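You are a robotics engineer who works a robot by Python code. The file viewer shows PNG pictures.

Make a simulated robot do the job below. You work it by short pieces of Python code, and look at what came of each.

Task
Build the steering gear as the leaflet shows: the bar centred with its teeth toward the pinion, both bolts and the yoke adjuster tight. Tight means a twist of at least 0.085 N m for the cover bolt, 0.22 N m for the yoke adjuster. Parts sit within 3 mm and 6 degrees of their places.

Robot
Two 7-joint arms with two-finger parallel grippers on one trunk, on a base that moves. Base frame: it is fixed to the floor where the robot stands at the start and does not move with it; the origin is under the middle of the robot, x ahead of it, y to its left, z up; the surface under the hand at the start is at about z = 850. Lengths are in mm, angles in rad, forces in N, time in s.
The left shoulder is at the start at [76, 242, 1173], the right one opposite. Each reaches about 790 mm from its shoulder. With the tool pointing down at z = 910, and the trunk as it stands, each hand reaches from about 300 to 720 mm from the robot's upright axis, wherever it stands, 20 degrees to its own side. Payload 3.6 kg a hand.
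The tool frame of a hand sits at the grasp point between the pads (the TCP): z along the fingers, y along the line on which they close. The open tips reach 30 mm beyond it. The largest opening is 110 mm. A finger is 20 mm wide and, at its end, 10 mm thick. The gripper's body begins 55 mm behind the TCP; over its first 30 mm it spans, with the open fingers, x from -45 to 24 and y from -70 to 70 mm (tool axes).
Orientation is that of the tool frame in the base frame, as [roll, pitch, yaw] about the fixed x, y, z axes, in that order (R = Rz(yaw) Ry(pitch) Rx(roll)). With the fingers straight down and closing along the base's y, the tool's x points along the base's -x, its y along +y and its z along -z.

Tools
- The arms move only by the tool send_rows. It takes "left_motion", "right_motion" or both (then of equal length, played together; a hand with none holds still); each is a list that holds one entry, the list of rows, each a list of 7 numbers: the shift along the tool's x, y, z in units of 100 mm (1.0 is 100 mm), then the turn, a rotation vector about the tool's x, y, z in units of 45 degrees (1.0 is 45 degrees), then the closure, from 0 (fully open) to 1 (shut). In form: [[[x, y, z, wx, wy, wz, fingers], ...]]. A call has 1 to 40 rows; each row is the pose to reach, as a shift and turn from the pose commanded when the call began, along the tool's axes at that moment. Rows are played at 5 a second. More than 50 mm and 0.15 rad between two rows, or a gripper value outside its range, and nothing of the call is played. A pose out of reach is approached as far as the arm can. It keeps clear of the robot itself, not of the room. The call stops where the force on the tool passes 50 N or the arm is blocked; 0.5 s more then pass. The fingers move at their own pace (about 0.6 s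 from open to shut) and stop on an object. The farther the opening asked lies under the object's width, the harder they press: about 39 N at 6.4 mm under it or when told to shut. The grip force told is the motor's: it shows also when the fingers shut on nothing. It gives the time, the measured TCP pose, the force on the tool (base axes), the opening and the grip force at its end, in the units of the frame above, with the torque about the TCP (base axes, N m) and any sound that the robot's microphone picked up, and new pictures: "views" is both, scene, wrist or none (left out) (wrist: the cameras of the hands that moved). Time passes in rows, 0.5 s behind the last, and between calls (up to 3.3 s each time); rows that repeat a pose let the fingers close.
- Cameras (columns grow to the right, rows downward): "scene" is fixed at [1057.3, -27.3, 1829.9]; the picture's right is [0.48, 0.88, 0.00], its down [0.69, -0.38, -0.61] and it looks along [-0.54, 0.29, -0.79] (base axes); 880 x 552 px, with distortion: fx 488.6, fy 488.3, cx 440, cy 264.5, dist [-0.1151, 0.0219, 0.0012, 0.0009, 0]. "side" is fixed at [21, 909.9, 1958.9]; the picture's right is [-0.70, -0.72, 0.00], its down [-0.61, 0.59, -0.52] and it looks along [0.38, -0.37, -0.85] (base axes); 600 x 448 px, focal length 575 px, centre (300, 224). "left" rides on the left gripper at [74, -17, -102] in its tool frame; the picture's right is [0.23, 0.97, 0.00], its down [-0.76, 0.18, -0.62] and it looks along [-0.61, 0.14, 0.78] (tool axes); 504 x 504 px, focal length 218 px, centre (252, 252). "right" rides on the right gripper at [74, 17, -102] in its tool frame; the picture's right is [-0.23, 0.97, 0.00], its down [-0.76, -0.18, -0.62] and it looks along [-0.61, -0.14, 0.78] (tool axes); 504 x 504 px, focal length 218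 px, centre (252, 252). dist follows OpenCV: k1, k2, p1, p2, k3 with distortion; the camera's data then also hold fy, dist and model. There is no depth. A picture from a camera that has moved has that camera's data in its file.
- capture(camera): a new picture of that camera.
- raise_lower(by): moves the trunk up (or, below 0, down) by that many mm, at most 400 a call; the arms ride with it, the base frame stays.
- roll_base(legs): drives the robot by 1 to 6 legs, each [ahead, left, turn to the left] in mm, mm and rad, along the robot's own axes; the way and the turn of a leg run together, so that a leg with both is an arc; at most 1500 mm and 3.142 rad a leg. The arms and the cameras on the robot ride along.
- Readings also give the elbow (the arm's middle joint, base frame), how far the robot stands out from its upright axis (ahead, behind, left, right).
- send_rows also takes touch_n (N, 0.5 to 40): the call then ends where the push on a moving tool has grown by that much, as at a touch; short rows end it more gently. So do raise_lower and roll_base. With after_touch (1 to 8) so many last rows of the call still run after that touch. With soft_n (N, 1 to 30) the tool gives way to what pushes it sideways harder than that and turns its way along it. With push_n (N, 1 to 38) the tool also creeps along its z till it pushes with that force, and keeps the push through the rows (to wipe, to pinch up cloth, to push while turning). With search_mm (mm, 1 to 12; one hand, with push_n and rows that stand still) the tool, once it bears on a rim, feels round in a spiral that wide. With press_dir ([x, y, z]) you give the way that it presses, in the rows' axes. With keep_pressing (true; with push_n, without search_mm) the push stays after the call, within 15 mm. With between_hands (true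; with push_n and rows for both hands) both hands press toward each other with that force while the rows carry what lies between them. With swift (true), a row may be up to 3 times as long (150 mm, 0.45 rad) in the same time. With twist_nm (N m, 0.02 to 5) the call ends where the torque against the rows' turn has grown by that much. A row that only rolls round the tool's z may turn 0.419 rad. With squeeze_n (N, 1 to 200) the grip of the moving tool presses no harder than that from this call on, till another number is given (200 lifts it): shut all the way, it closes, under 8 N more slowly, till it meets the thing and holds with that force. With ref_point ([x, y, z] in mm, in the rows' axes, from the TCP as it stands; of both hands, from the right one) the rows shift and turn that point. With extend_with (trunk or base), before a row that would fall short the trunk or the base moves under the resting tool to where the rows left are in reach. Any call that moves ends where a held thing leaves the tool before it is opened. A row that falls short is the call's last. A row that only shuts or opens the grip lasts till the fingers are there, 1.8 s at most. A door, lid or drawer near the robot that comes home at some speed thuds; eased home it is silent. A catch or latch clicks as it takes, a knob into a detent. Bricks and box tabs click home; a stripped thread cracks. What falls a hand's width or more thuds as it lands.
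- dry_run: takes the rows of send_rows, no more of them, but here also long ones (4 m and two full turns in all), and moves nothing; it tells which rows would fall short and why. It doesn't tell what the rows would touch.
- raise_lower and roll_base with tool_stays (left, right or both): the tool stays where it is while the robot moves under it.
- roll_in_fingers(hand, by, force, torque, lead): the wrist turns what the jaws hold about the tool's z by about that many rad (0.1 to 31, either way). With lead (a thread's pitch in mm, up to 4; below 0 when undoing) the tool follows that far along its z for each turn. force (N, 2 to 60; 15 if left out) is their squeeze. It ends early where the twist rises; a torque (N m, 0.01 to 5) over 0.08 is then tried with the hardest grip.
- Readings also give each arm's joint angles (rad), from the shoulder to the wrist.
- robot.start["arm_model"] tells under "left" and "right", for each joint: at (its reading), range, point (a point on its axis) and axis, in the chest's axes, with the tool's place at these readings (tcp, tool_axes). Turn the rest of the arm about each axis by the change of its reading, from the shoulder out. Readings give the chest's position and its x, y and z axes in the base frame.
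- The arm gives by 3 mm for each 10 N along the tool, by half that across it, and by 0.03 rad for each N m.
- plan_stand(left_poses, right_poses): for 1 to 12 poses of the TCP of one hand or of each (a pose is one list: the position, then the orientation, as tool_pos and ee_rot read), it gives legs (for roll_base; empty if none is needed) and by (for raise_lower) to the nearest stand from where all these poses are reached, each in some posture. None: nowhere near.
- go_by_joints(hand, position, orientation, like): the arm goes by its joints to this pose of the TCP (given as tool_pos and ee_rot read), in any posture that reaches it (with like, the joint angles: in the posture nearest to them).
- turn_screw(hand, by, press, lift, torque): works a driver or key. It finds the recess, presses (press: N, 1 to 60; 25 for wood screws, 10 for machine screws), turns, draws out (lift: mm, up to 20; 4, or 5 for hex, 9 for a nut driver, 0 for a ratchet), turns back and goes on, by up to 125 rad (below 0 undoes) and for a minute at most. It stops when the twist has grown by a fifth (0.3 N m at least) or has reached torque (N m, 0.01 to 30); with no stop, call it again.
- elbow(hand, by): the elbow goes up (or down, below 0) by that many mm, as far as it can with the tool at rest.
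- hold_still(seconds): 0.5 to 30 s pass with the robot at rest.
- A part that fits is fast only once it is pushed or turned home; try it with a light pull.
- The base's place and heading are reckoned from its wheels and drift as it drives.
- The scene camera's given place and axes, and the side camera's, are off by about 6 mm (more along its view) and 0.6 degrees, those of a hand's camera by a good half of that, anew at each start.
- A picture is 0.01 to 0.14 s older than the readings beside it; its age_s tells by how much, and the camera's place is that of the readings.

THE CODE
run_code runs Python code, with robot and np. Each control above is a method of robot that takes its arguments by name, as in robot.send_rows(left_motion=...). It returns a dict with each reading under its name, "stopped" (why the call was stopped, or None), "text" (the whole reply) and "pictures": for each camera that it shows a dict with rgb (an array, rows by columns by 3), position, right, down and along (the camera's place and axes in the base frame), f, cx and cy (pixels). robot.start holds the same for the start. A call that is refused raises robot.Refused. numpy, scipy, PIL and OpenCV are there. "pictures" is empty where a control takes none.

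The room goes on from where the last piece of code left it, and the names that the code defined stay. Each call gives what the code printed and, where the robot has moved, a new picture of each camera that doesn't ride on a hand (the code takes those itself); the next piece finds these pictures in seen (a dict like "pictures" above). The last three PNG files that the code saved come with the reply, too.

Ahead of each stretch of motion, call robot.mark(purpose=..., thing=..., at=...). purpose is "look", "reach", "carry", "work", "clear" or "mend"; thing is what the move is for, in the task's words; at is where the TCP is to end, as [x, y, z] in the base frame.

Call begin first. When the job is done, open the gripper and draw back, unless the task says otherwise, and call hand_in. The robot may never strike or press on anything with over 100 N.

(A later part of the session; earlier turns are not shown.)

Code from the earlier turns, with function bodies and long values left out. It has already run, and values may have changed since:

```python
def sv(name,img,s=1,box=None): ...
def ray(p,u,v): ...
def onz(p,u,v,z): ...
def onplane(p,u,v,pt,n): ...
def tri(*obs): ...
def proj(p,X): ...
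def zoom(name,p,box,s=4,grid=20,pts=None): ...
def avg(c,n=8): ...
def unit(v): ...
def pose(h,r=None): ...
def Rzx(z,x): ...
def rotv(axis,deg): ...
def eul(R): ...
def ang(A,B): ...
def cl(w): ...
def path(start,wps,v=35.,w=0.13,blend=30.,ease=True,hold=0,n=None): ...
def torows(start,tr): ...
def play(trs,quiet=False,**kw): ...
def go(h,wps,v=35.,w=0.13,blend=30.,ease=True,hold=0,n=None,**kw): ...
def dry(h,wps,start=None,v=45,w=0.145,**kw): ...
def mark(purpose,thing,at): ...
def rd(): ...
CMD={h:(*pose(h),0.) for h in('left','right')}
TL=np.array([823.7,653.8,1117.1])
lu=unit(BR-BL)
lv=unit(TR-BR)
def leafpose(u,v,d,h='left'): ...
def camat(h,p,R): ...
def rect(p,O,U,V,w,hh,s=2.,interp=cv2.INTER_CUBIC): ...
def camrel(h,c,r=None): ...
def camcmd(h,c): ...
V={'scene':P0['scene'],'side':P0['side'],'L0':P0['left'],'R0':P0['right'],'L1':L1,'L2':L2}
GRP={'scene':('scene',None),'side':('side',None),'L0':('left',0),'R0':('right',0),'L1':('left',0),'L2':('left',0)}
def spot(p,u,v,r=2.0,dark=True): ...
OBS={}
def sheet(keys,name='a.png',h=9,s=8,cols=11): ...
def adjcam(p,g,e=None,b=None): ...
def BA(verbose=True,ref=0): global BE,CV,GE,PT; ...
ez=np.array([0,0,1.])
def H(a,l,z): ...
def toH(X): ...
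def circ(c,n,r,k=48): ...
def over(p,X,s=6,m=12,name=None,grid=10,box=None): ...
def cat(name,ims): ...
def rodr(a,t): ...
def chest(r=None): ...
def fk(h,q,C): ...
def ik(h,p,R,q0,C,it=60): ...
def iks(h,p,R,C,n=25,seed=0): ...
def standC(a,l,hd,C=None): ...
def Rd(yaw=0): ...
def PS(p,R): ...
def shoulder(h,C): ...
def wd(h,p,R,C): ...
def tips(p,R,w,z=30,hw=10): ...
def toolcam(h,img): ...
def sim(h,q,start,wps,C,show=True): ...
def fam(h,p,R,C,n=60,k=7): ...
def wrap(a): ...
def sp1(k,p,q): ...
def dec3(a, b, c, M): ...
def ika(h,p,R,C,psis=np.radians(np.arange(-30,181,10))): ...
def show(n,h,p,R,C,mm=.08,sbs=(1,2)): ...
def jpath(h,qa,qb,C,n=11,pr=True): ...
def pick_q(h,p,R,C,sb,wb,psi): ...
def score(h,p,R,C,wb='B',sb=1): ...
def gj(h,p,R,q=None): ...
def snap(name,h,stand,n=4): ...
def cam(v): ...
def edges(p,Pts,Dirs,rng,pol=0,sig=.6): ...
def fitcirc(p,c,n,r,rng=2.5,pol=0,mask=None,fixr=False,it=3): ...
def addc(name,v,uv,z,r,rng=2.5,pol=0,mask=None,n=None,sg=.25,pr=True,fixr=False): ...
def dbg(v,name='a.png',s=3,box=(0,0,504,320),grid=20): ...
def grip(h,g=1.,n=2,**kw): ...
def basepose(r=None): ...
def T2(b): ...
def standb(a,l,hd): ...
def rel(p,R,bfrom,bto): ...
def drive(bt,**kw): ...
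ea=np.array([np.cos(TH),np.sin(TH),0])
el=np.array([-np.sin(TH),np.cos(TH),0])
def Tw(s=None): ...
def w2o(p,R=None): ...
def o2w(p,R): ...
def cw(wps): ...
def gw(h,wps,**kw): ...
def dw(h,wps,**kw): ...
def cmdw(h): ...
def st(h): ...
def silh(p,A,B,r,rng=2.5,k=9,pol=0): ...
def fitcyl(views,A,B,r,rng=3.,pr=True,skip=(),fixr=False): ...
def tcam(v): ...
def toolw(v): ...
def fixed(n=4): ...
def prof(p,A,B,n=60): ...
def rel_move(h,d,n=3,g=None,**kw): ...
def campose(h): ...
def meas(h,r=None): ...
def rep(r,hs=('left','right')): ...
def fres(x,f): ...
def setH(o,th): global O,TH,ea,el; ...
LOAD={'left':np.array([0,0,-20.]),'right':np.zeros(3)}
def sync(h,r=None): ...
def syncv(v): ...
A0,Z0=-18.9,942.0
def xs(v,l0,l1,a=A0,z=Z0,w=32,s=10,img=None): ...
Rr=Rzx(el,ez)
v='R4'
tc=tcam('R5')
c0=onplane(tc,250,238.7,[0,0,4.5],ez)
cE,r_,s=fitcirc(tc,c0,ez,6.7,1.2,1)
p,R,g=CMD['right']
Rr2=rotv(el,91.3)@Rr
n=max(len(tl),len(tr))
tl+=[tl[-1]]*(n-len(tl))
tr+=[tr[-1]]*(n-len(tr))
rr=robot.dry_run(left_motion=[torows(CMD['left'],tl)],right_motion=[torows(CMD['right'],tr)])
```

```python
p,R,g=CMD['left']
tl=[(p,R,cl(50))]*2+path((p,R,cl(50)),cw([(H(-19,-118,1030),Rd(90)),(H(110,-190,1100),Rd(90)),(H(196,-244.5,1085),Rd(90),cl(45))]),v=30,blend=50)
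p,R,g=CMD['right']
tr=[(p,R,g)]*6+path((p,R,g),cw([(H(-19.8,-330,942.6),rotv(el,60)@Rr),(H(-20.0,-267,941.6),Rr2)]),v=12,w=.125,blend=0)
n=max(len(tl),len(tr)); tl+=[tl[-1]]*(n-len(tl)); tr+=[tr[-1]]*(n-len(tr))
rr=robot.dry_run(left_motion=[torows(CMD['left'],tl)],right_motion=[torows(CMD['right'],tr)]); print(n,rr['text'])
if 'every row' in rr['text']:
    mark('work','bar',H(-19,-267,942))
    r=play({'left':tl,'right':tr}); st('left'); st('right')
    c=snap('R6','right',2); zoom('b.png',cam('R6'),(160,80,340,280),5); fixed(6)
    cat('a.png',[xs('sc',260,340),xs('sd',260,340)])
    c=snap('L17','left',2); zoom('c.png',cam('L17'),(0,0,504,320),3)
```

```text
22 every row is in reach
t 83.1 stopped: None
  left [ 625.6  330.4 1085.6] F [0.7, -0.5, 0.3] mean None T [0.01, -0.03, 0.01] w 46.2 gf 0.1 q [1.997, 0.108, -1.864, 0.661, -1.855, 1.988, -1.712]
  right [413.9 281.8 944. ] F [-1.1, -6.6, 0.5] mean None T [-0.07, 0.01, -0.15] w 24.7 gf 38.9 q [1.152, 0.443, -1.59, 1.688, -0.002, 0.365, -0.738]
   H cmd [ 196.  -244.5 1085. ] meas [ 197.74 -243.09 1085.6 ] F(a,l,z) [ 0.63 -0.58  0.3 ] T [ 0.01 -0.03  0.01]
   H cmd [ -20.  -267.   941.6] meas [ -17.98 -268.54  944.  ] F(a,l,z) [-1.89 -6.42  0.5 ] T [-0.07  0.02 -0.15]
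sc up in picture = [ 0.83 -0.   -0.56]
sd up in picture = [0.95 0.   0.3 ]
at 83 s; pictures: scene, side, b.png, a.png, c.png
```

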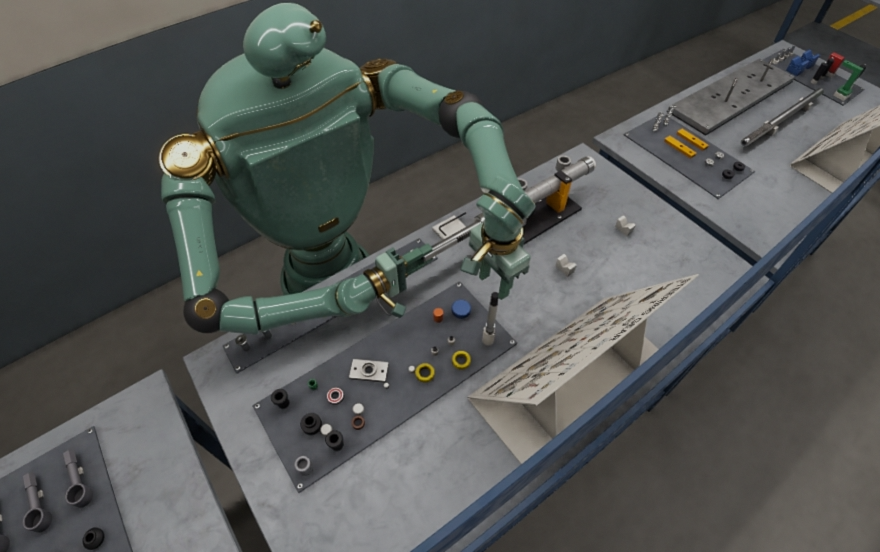

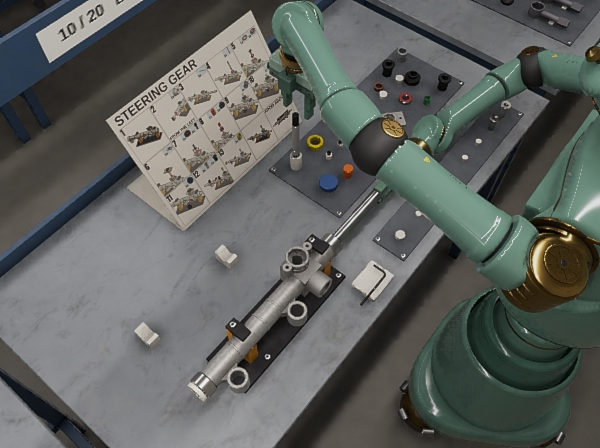

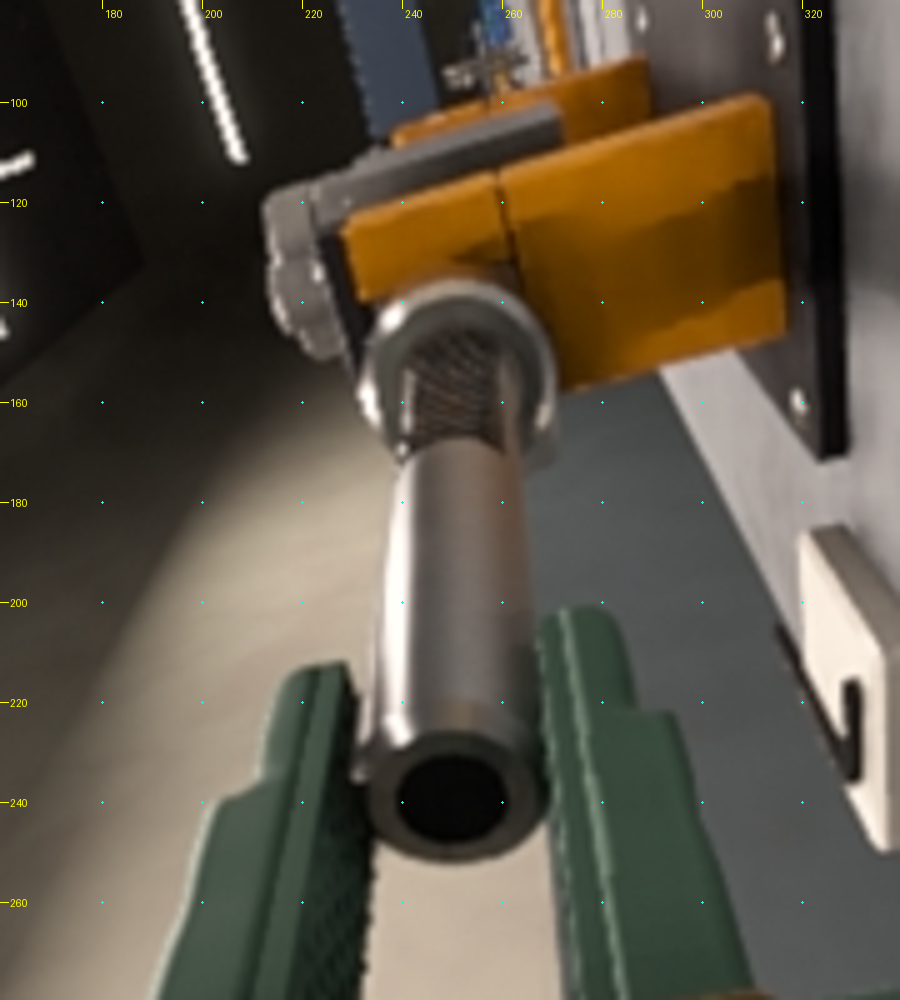

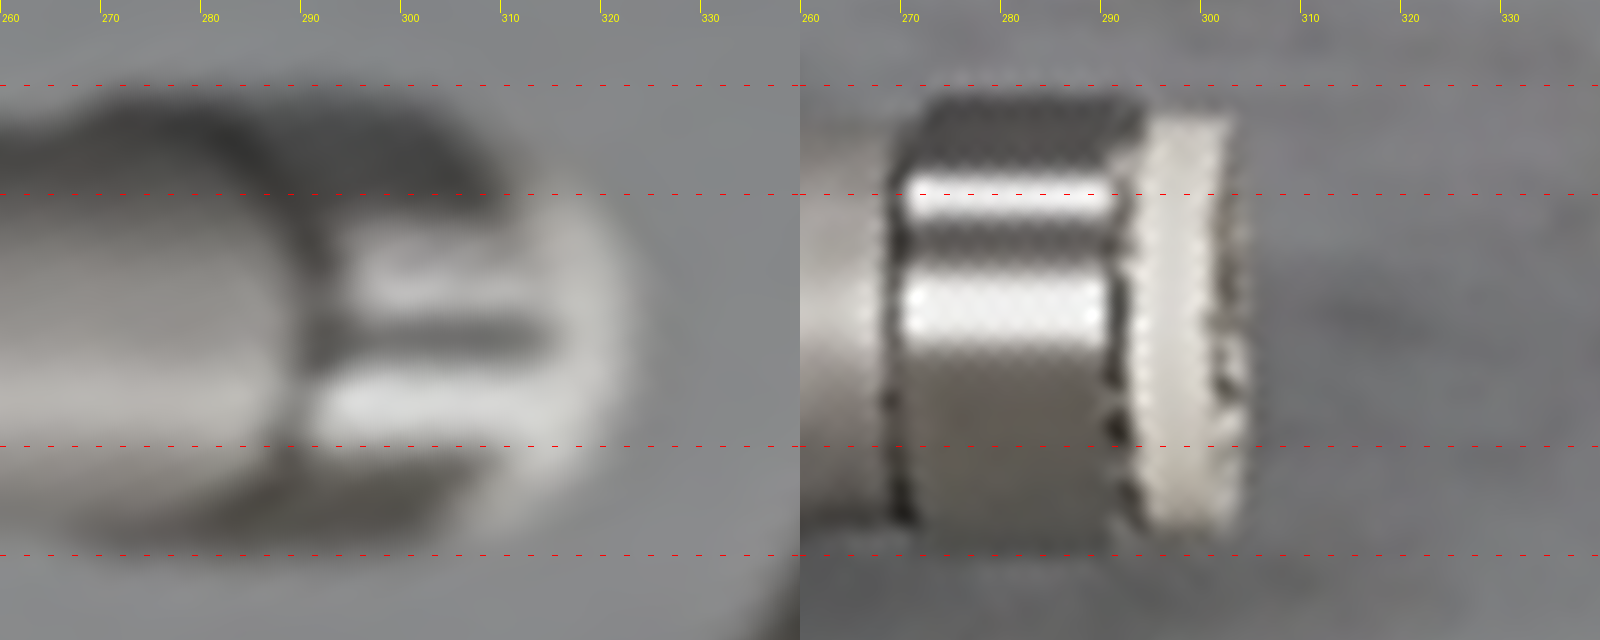

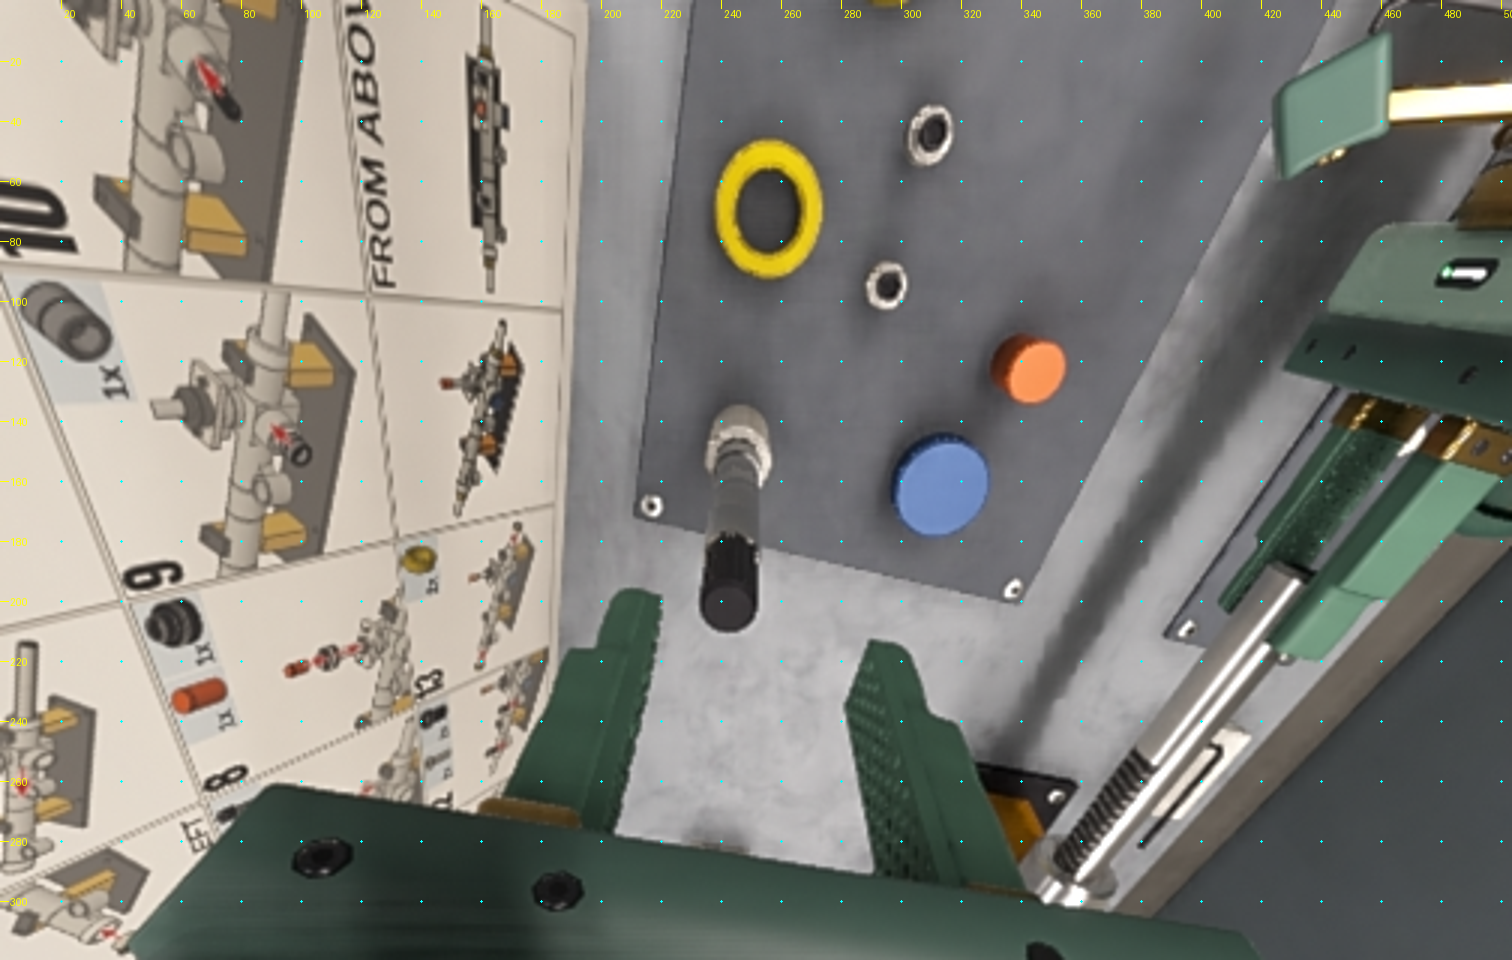

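```python
v='L17'
for n,uv,r_,pol in[('sA',(337.3,196),4.3,-1),('sB',(216.7,168),4.3,-1),('tA',(395.5,209),4.3,-1),('fD',(351.5,265),4.5,-1),('y1',(255.7,69),20,-1),('orange',(343.5,123.5),11,-1),('blue',(313,163),20,-1)]:
    addc(n,v,uv,PT[n][2],r_,1.5,pol,sg=.3,pr=False)
OBS[('b1',v)]=(295.5,94.7,.4);OBS[('b2',v)]=(310.3,44,.4);OBS[('pin',v)]=(242.5,201.8,.4)
OBS[('fD','R6')]=(314.6,87.5,.5);OBS[('fA','R6')]=(319.3,160,.5)
BA(); print(toH(PT['pin']),toH(toolw('R6')[0]),toH(toolw('L17')[0]))
sv('a.png',np.vstack([rect(V['L2'],TL-lv*240+lu*325,lu,-lv,90,32,17),rect(V['L17'],TL-lv*240+lu*325,lu,-lv,90,32,17),rect(V['side'],TL-lv*240+lu*325,lu,-lv,90,32,17)]))
# teeth roll, seen from the side camera and the right camera
ims=[]
for vv in('sd','sc','L17'):
    im=xs(vv,-190,-100,w=18,s=6); ims.append(im)
cat('b.png',ims)
```

```text
{'scene': array([4.83, 5.9 , 5.67, 0.32, 0.29, 0.56]), 'side': array([-1.48,  0.79,  6.23,  0.01, -0.06, -0.24]), 'left': array([-0.72,  1.  , -0.74, -0.02, -0.01,  0.15]), 'right': array([ 1.03, -0.91, -0.38, -0.36, -0.09,  0.05])} {1: array([ 4.91, -4.36,  0.56]), 2: array([ 3.06, -2.13,  0.75])} finger [ 9.29 29.61  0.5 ] 0.2565515268205947
L0 rms 0.33 []
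L12 rms 0.06 []
L15 rms 0.22 []
L17 rms 11.36 [('fD', 35.9)]
L3 rms 0.25 []
L4 rms 0.33 []
L6 rms 0.09 []
L7 rms 0.78 [('blue', 1.1), ('clL', 1.0), ('ear1', 1.2)]
R0 rms 0.29 []
R1 rms 0.18 []
R2 rms 0.25 []
R3 rms 0.27 []
R4 rms 0.50 []
R6 rms 0.37 []
scene rms 0.37 [('fD', 1.0)]
side rms 0.33 []
[ 205.52 -243.79 1034.47] [ -21.2  -268.44  942.81] [ 197.78 -243.33 1084.58]
sd up in picture = [ 0.95 -0.    0.3 ]
sc up in picture = [ 0.83  0.   -0.56]
L17 up in picture = [ 0.72 -0.   -0.69]
at 83 s; pictures: a.png, b.png
```

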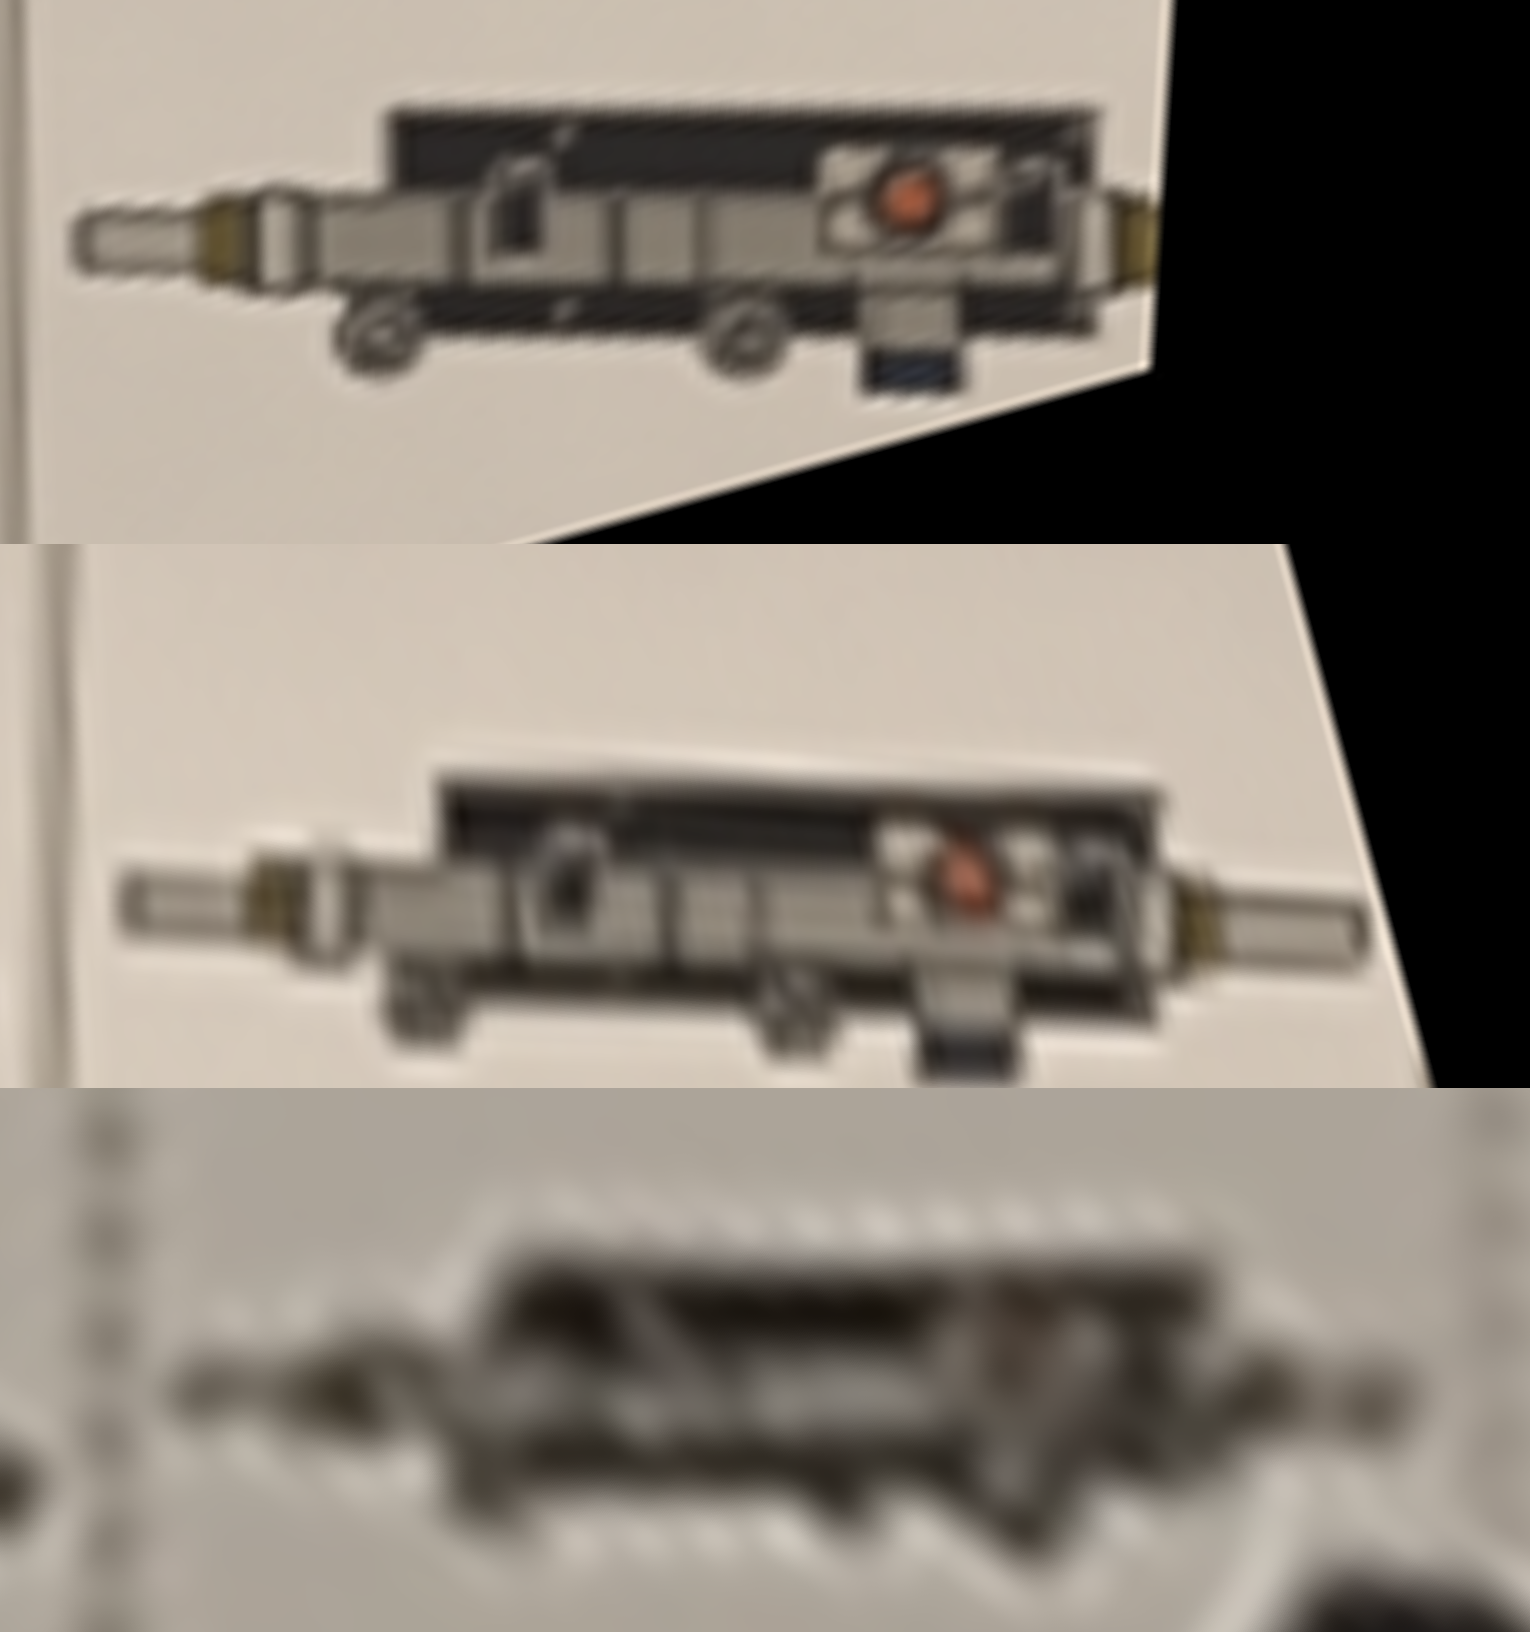

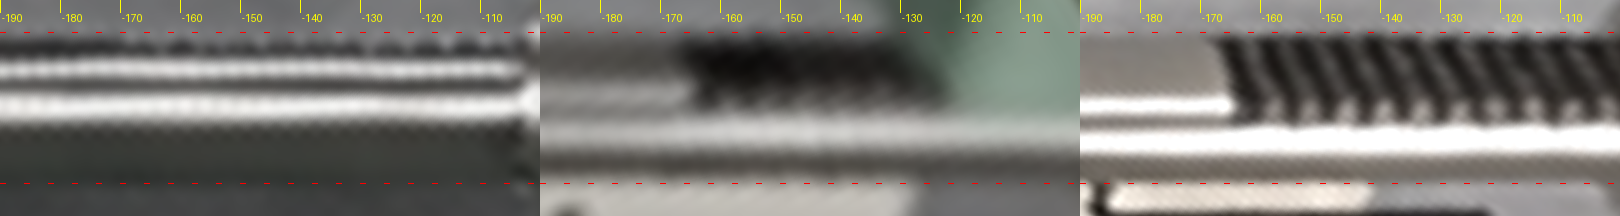

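```python
OBS[('fA','L17')]=OBS.pop(('fD','L17')); BA(False); setH((PT['hR']+PT['hL'])/2,6.95)
print(toH(PT['pin']),toH(toolw('R6')[0]),toH(toolw('L17')[0]))
for zz in(1010,1025): print(fitcyl(['L17','R2','sd','sc'],H(205.5,-244,zz-6),H(205.5,-244,zz+6),7,rng=2)[2])
fitcyl(['L17','L15','R2','sd','sc'],H(205.5,-244,940),H(205.5,-244,990),8.5,rng=2)
syncv('L17'); pin=toH(PT['pin'])
dl=-174.8-(toH(toolw('R6')[0])[1]+4.5); print(dl)
p,R,g=CMD['right']
tr=path((p,R,g),[(p+Tw()[0].T@el*dl,R)],v=11)
tl=path(CMD['left'],cw([(H(pin[0],pin[1],1070),Rd(90)),(H(pin[0],pin[1],1036),Rd(90),cl(30))]),n=len(tr),blend=10)
rr=robot.dry_run(left_motion=[torows(CMD['left'],tl)],right_motion=[torows(CMD['right'],tr)]); print(len(tr),rr['text'])
if 'every row' in rr['text']:
    mark('work','bar',H(-20,-179,942))
    r=play({'left':tl,'right':tr}); st('left'); st('right')
    c=snap('R7','right',2); fixed(6); c=snap('L18','left',2)
    cat('b.png',[zoom(None,cam('R7'),(160,80,340,280),4),zoom(None,cam('L18'),(180,120,330,280),5)])
    cat('a.png',[xs('sd',260,385,s=8),xs('sd',-185,-70,s=5)])
```

```text
[ 205.56 -244.26 1034.59] [ -20.73 -269.23  942.68] [ 197.85 -244.09 1085.05]
cyl [ 205.6  -244.35 1010.  ] r 7.39 [(('L17', 0), 0.1, 0.3), (('L17', 1), 0.3, 0.5), (('R2', 0), -0.3, 0.3), (('R2', 1), -0.1, 0.4), (('sd', 0), 0.3, 0.4), (('sd', 1), -0.5, 0.4), (('sc', 0), 1.0, 0.5), (('sc', 1), -1.2, 0.5)]
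7.392724756762828
cyl [ 205.48 -244.35 1025.  ] r 7.48 [(('L17', 0), 0.2, 0.2), (('L17', 1), 0.1, 0.2), (('R2', 0), -0.3, 0.3), (('R2', 1), -0.1, 0.3), (('sd', 0), 0.1, 0.3), (('sd', 1), -0.6, 0.3), (('sc', 0), 0.1, 0.5), (('sc', 1), -1.2, 0.4)]
7.481374544687073
cyl [ 205.65 -244.17  965.  ] r 8.33 [(('L17', 0), 0.3, 0.6), (('L17', 1), 0.0, 0.3), (('L15', 0), -0.1, 0.9), (('L15', 1), 0.2, 0.8), (('R2', 0), -0.4, 1.4), (('R2', 1), -0.4, 0.8), (('sd', 0), 0.9, 0.7), (('sd', 1), -0.6, 0.6), (('sc', 0), 0.5, 0.7), (('sc', 1), -0.7, 0.5)]
89.93063380037677
11 every row is in reach
t 85.7 stopped: None
  left [ 633.1  331.4 1035.3] F [-0.3, -1.2, 1.2] mean None T [0.0, -0.01, 0.01] w 30.2 gf 0.0 q [1.909, 0.117, -1.854, 0.679, -1.861, 1.883, -1.655]
  right [402.  371.1 943.6] F [-0.2, -5.5, 0.5] mean None T [-0.46, -0.09, 0.06] w 24.7 gf 38.9 q [1.147, 0.171, -1.581, 1.48, 0.002, 0.29, -0.703]
   H cmd [ 205.56 -244.26 1036.  ] meas [ 205.08 -243.85 1035.3 ] F(a,l,z) [-0.44 -1.15  1.2 ] T [-0.   -0.01  0.01]
   H cmd [ -20.21 -178.06  941.6 ] meas [ -20.39 -179.46  943.6 ] F(a,l,z) [-0.86 -5.44  0.5 ] T [-0.47 -0.03  0.06]
sd up in picture = [0.95 0.   0.3 ]
sd up in picture = [0.95 0.   0.3 ]
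at 86 s; pictures: scene, side, b.png, a.png
```

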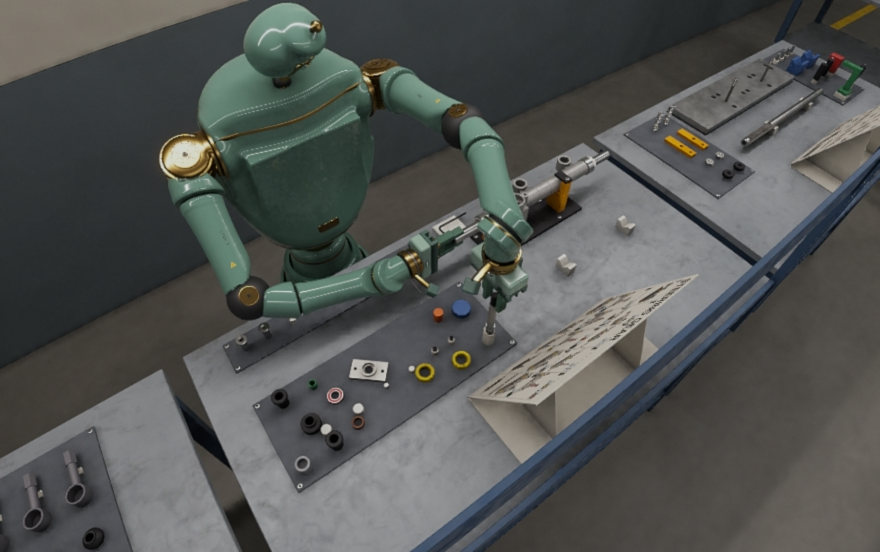

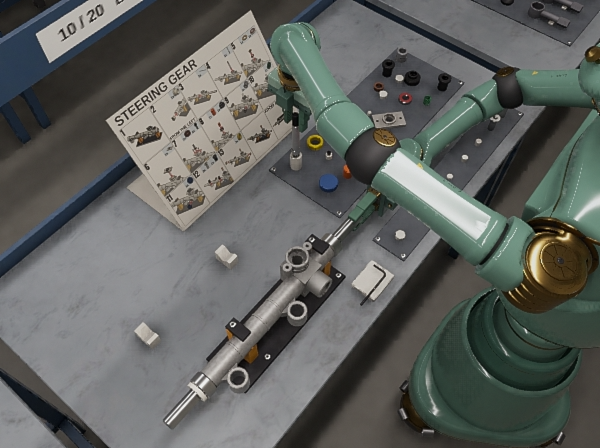

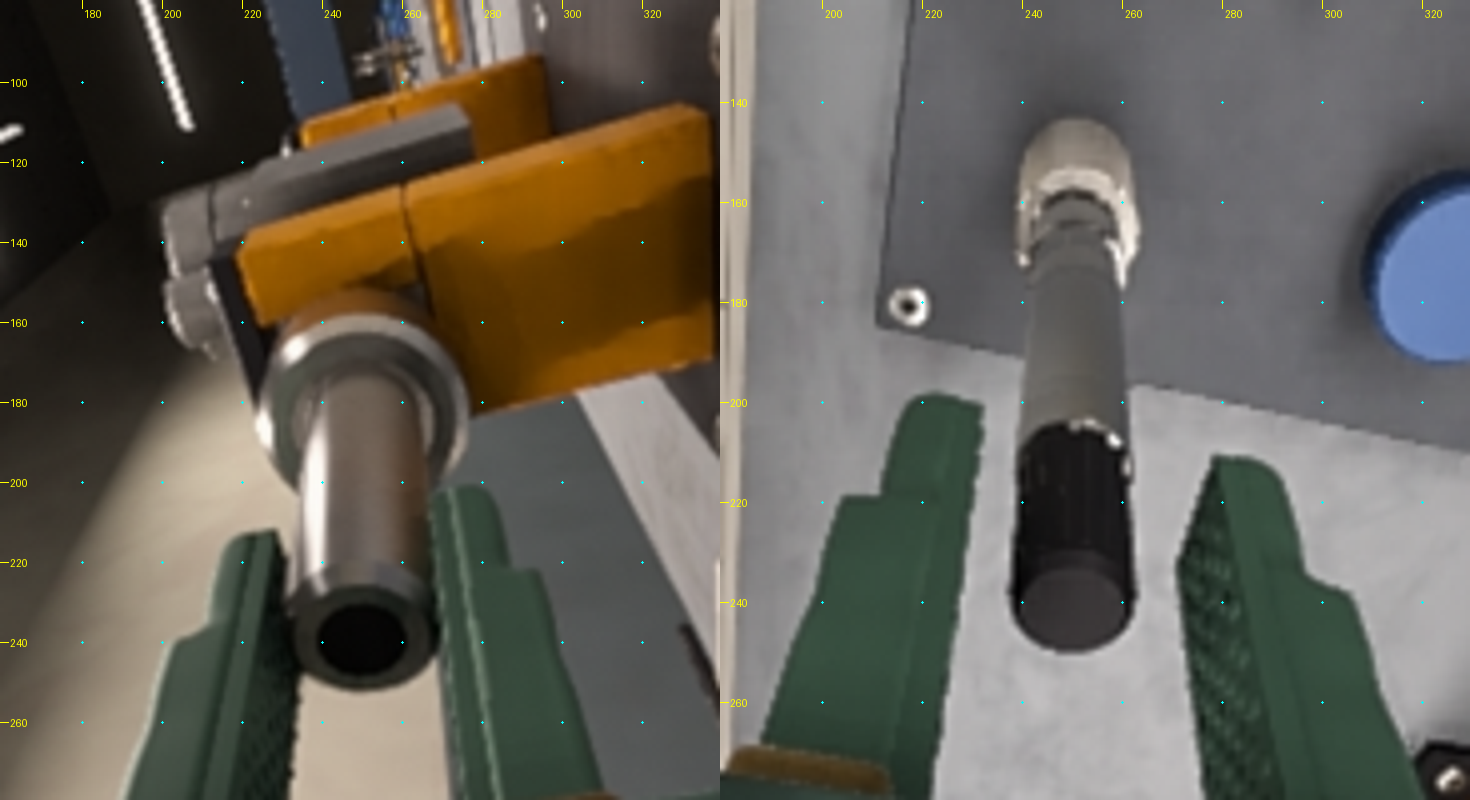

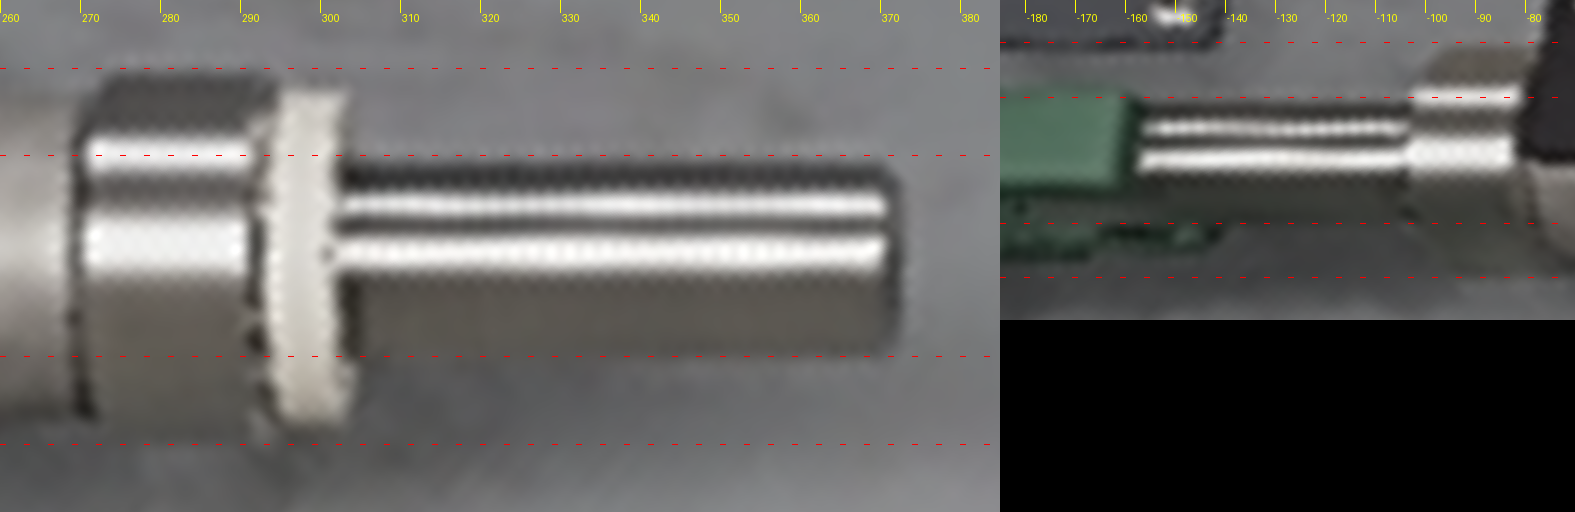

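```python
GRP['L14']=('left',1)
v='L14'
for n,uv,r_,pol in[('fD',(211.3,79.7),4.5,-1),('clR',(215.7,126),4.5,-1),('hR',(220.3,172),3,1)]: addc(n,v,uv,PT[n][2],r_,1.2,pol,sg=.3,pr=False)
addc('sB','L18',(217.3,180.7),PT['sB'][2],4.3,1.2,-1,pr=False); addc('blue','L18',None,PT['blue'],20,1.5,-1,mask=lambda d:d@el>-.2,pr=False); OBS[('pin','L18')]=(250,241.2,.4); OBS[('fD','L18')]=OBS.get(('fD','L18'),None) or (320.3,275.3,.5); OBS[('fA','L18')]=OBS.pop(('fD','L18'))
BA(False); setH((PT['hR']+PT['hL'])/2,6.95)
cat('a.png',[xs('L14',-110,-55,s=9),xs('L0',-110,-55,s=9),xs('R1',260,315,s=9)])
for z in(3,4.5,6): print(fitcirc(tcam('R7'),onplane(tcam('R7'),250,239.3,[0,0,z],ez),ez,6.75,1.2,1))
for z in(83,85,87): print(fitcirc(tcam('R7'),onplane(tcam('R7'),251,184.5,[0,0,z],ez),ez,20,1.5,0,mask=lambda d:d[0]>-.3))
mark('reach','pinion',H(205.6,-244.3,1036))
r=grip('left',1.,1); st('left')
```

```text
L14 up in picture = [ 1.    0.   -0.04]
L0 up in picture = [0.91 0.   0.4 ]
R1 up in picture = [ 0.89 -0.    0.46]
(array([ 1.8, -0.2,  3. ]), np.float64(6.626352930418549), np.float64(0.06326831312106333))
(array([ 0.76, -0.46,  4.5 ]), np.float64(6.7211156072629406), np.float64(0.06416945856537953))
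(array([-0.29, -0.73,  6.  ]), np.float64(6.815878391353212), np.float64(0.06507078093273108))
(array([ 1.89, -0.43, 83.  ]), np.float64(20.33174985368221), np.float64(0.12175468115218896))
(array([ 1.1 , -0.64, 85.  ]), np.float64(20.55162497109377), np.float64(0.12310104009951894))
(array([ 0.31, -0.84, 87.  ]), np.float64(20.77145927909836), np.float64(0.12447479437973459))
t 86.8 stopped: None
  left [ 633.1  331.3 1035.7] F [0.7, 0.3, 0.4] mean [0.11, 0.19, 0.0] T [0.02, -0.07, -0.02] w 14.6 gf 38.9 q [1.911, 0.117, -1.854, 0.684, -1.862, 1.881, -1.649]
   H cmd [ 205.8  -244.01 1036.  ] meas [ 205.31 -243.7  1035.7 ] F(a,l,z) [0.73 0.21 0.4 ] T [ 0.01 -0.07 -0.02]
at 87 s; pictures: scene, side, a.png
```

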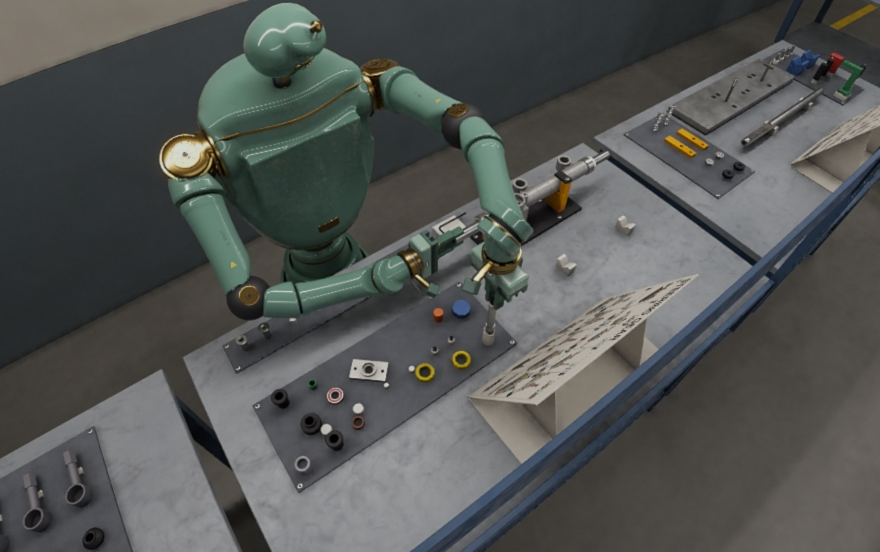

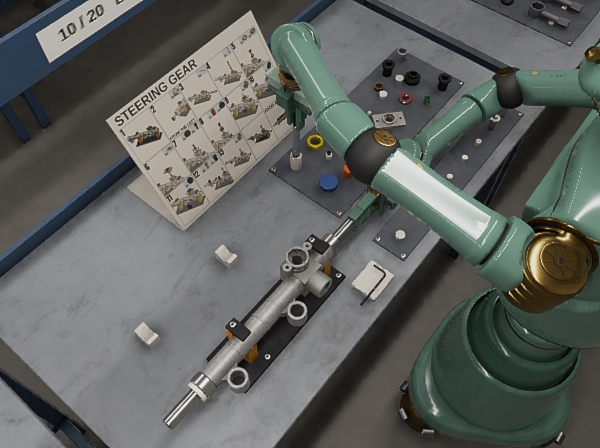

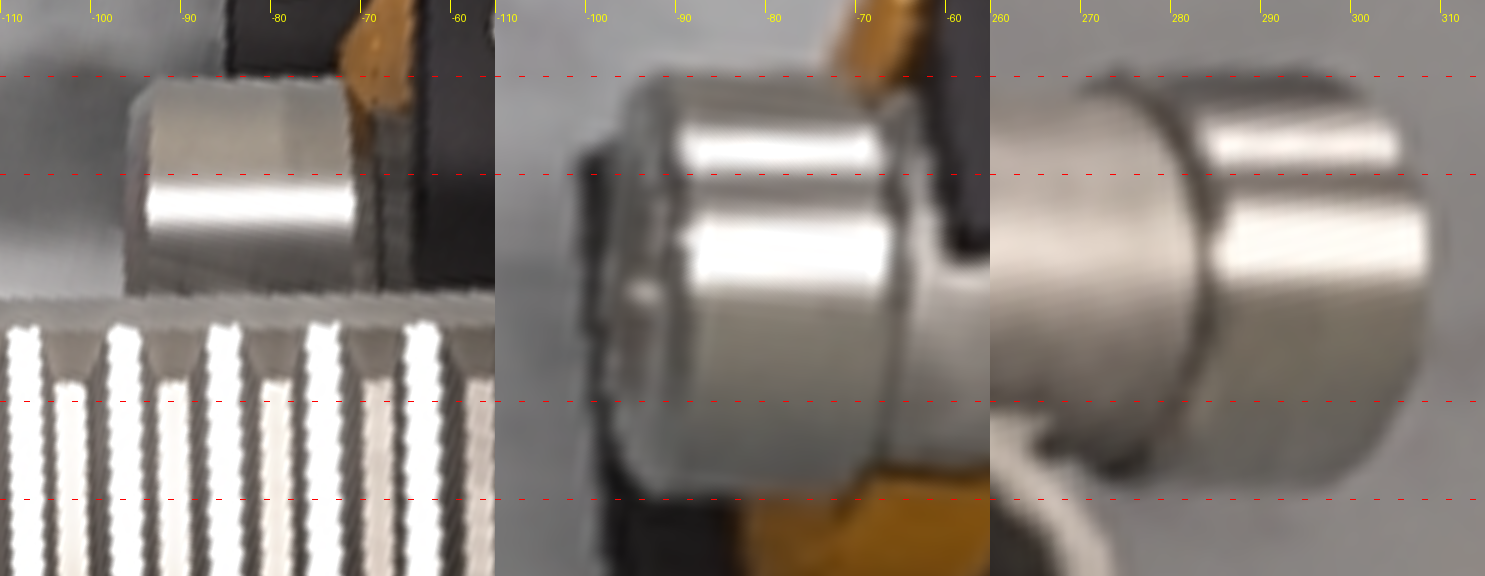

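```python
p0=cmdw('left')[0]
tl=path(CMD['left'],cw([(p0+ez*58,None),(H(110,-170,1170),None),(H(0,0,1205),None)]),v=[14,30,30],blend=25)
p,R,g=CMD['right']; tr=path((p,R,g),[(p+Tw()[0].T@(el*.8-ez*.5),R)],n=len(tl))
rr=robot.dry_run(left_motion=[torows(CMD['left'],tl)],right_motion=[torows(CMD['right'],tr)]); print(len(tl),rr['text'])
if 'every row' in rr['text']:
    mark('carry','pinion',H(0,0,1090))
    r=play({'left':tl,'right':tr}); st('left'); st('right')
    c=snap('L19','left',2); fixed(6)
    zoom('b.png',cam('L19'),(130,40,400,290),5)
    cat('a.png',[zoom(None,cam('sd'),(240,170,340,290),6),zoom(None,cam('sc'),(470,120,570,240),6)])
```

```text
18 every row is in reach
t 90.7 stopped: None
  left [ 401.9  550.6 1206. ] F [-0.1, -0.7, -2.0] mean None T [0.01, -0.02, 0.01] w 14.6 gf 38.8 q [2.632, 1.035, -2.07, 1.655, -1.976, 2.325, -1.878]
  right [401.2 373.4 943.2] F [0.1, -6.0, 1.1] mean None T [-0.19, -0.05, 0.02] w 24.7 gf 39.5 q [1.148, 0.168, -1.581, 1.478, 0.002, 0.29, -0.702]
   H cmd [   0.    0. 1205.] meas [  -0.94   -0.78 1206.  ] F(a,l,z) [-0.18 -0.68 -2.  ] T [ 0.01 -0.02  0.01]
   H cmd [ -19.99 -177.05  941.1 ] meas [ -20.71 -176.88  943.2 ] F(a,l,z) [-0.63 -5.97  1.1 ] T [-0.19 -0.03  0.02]
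at 91 s; pictures: scene, side, b.png, a.png
```

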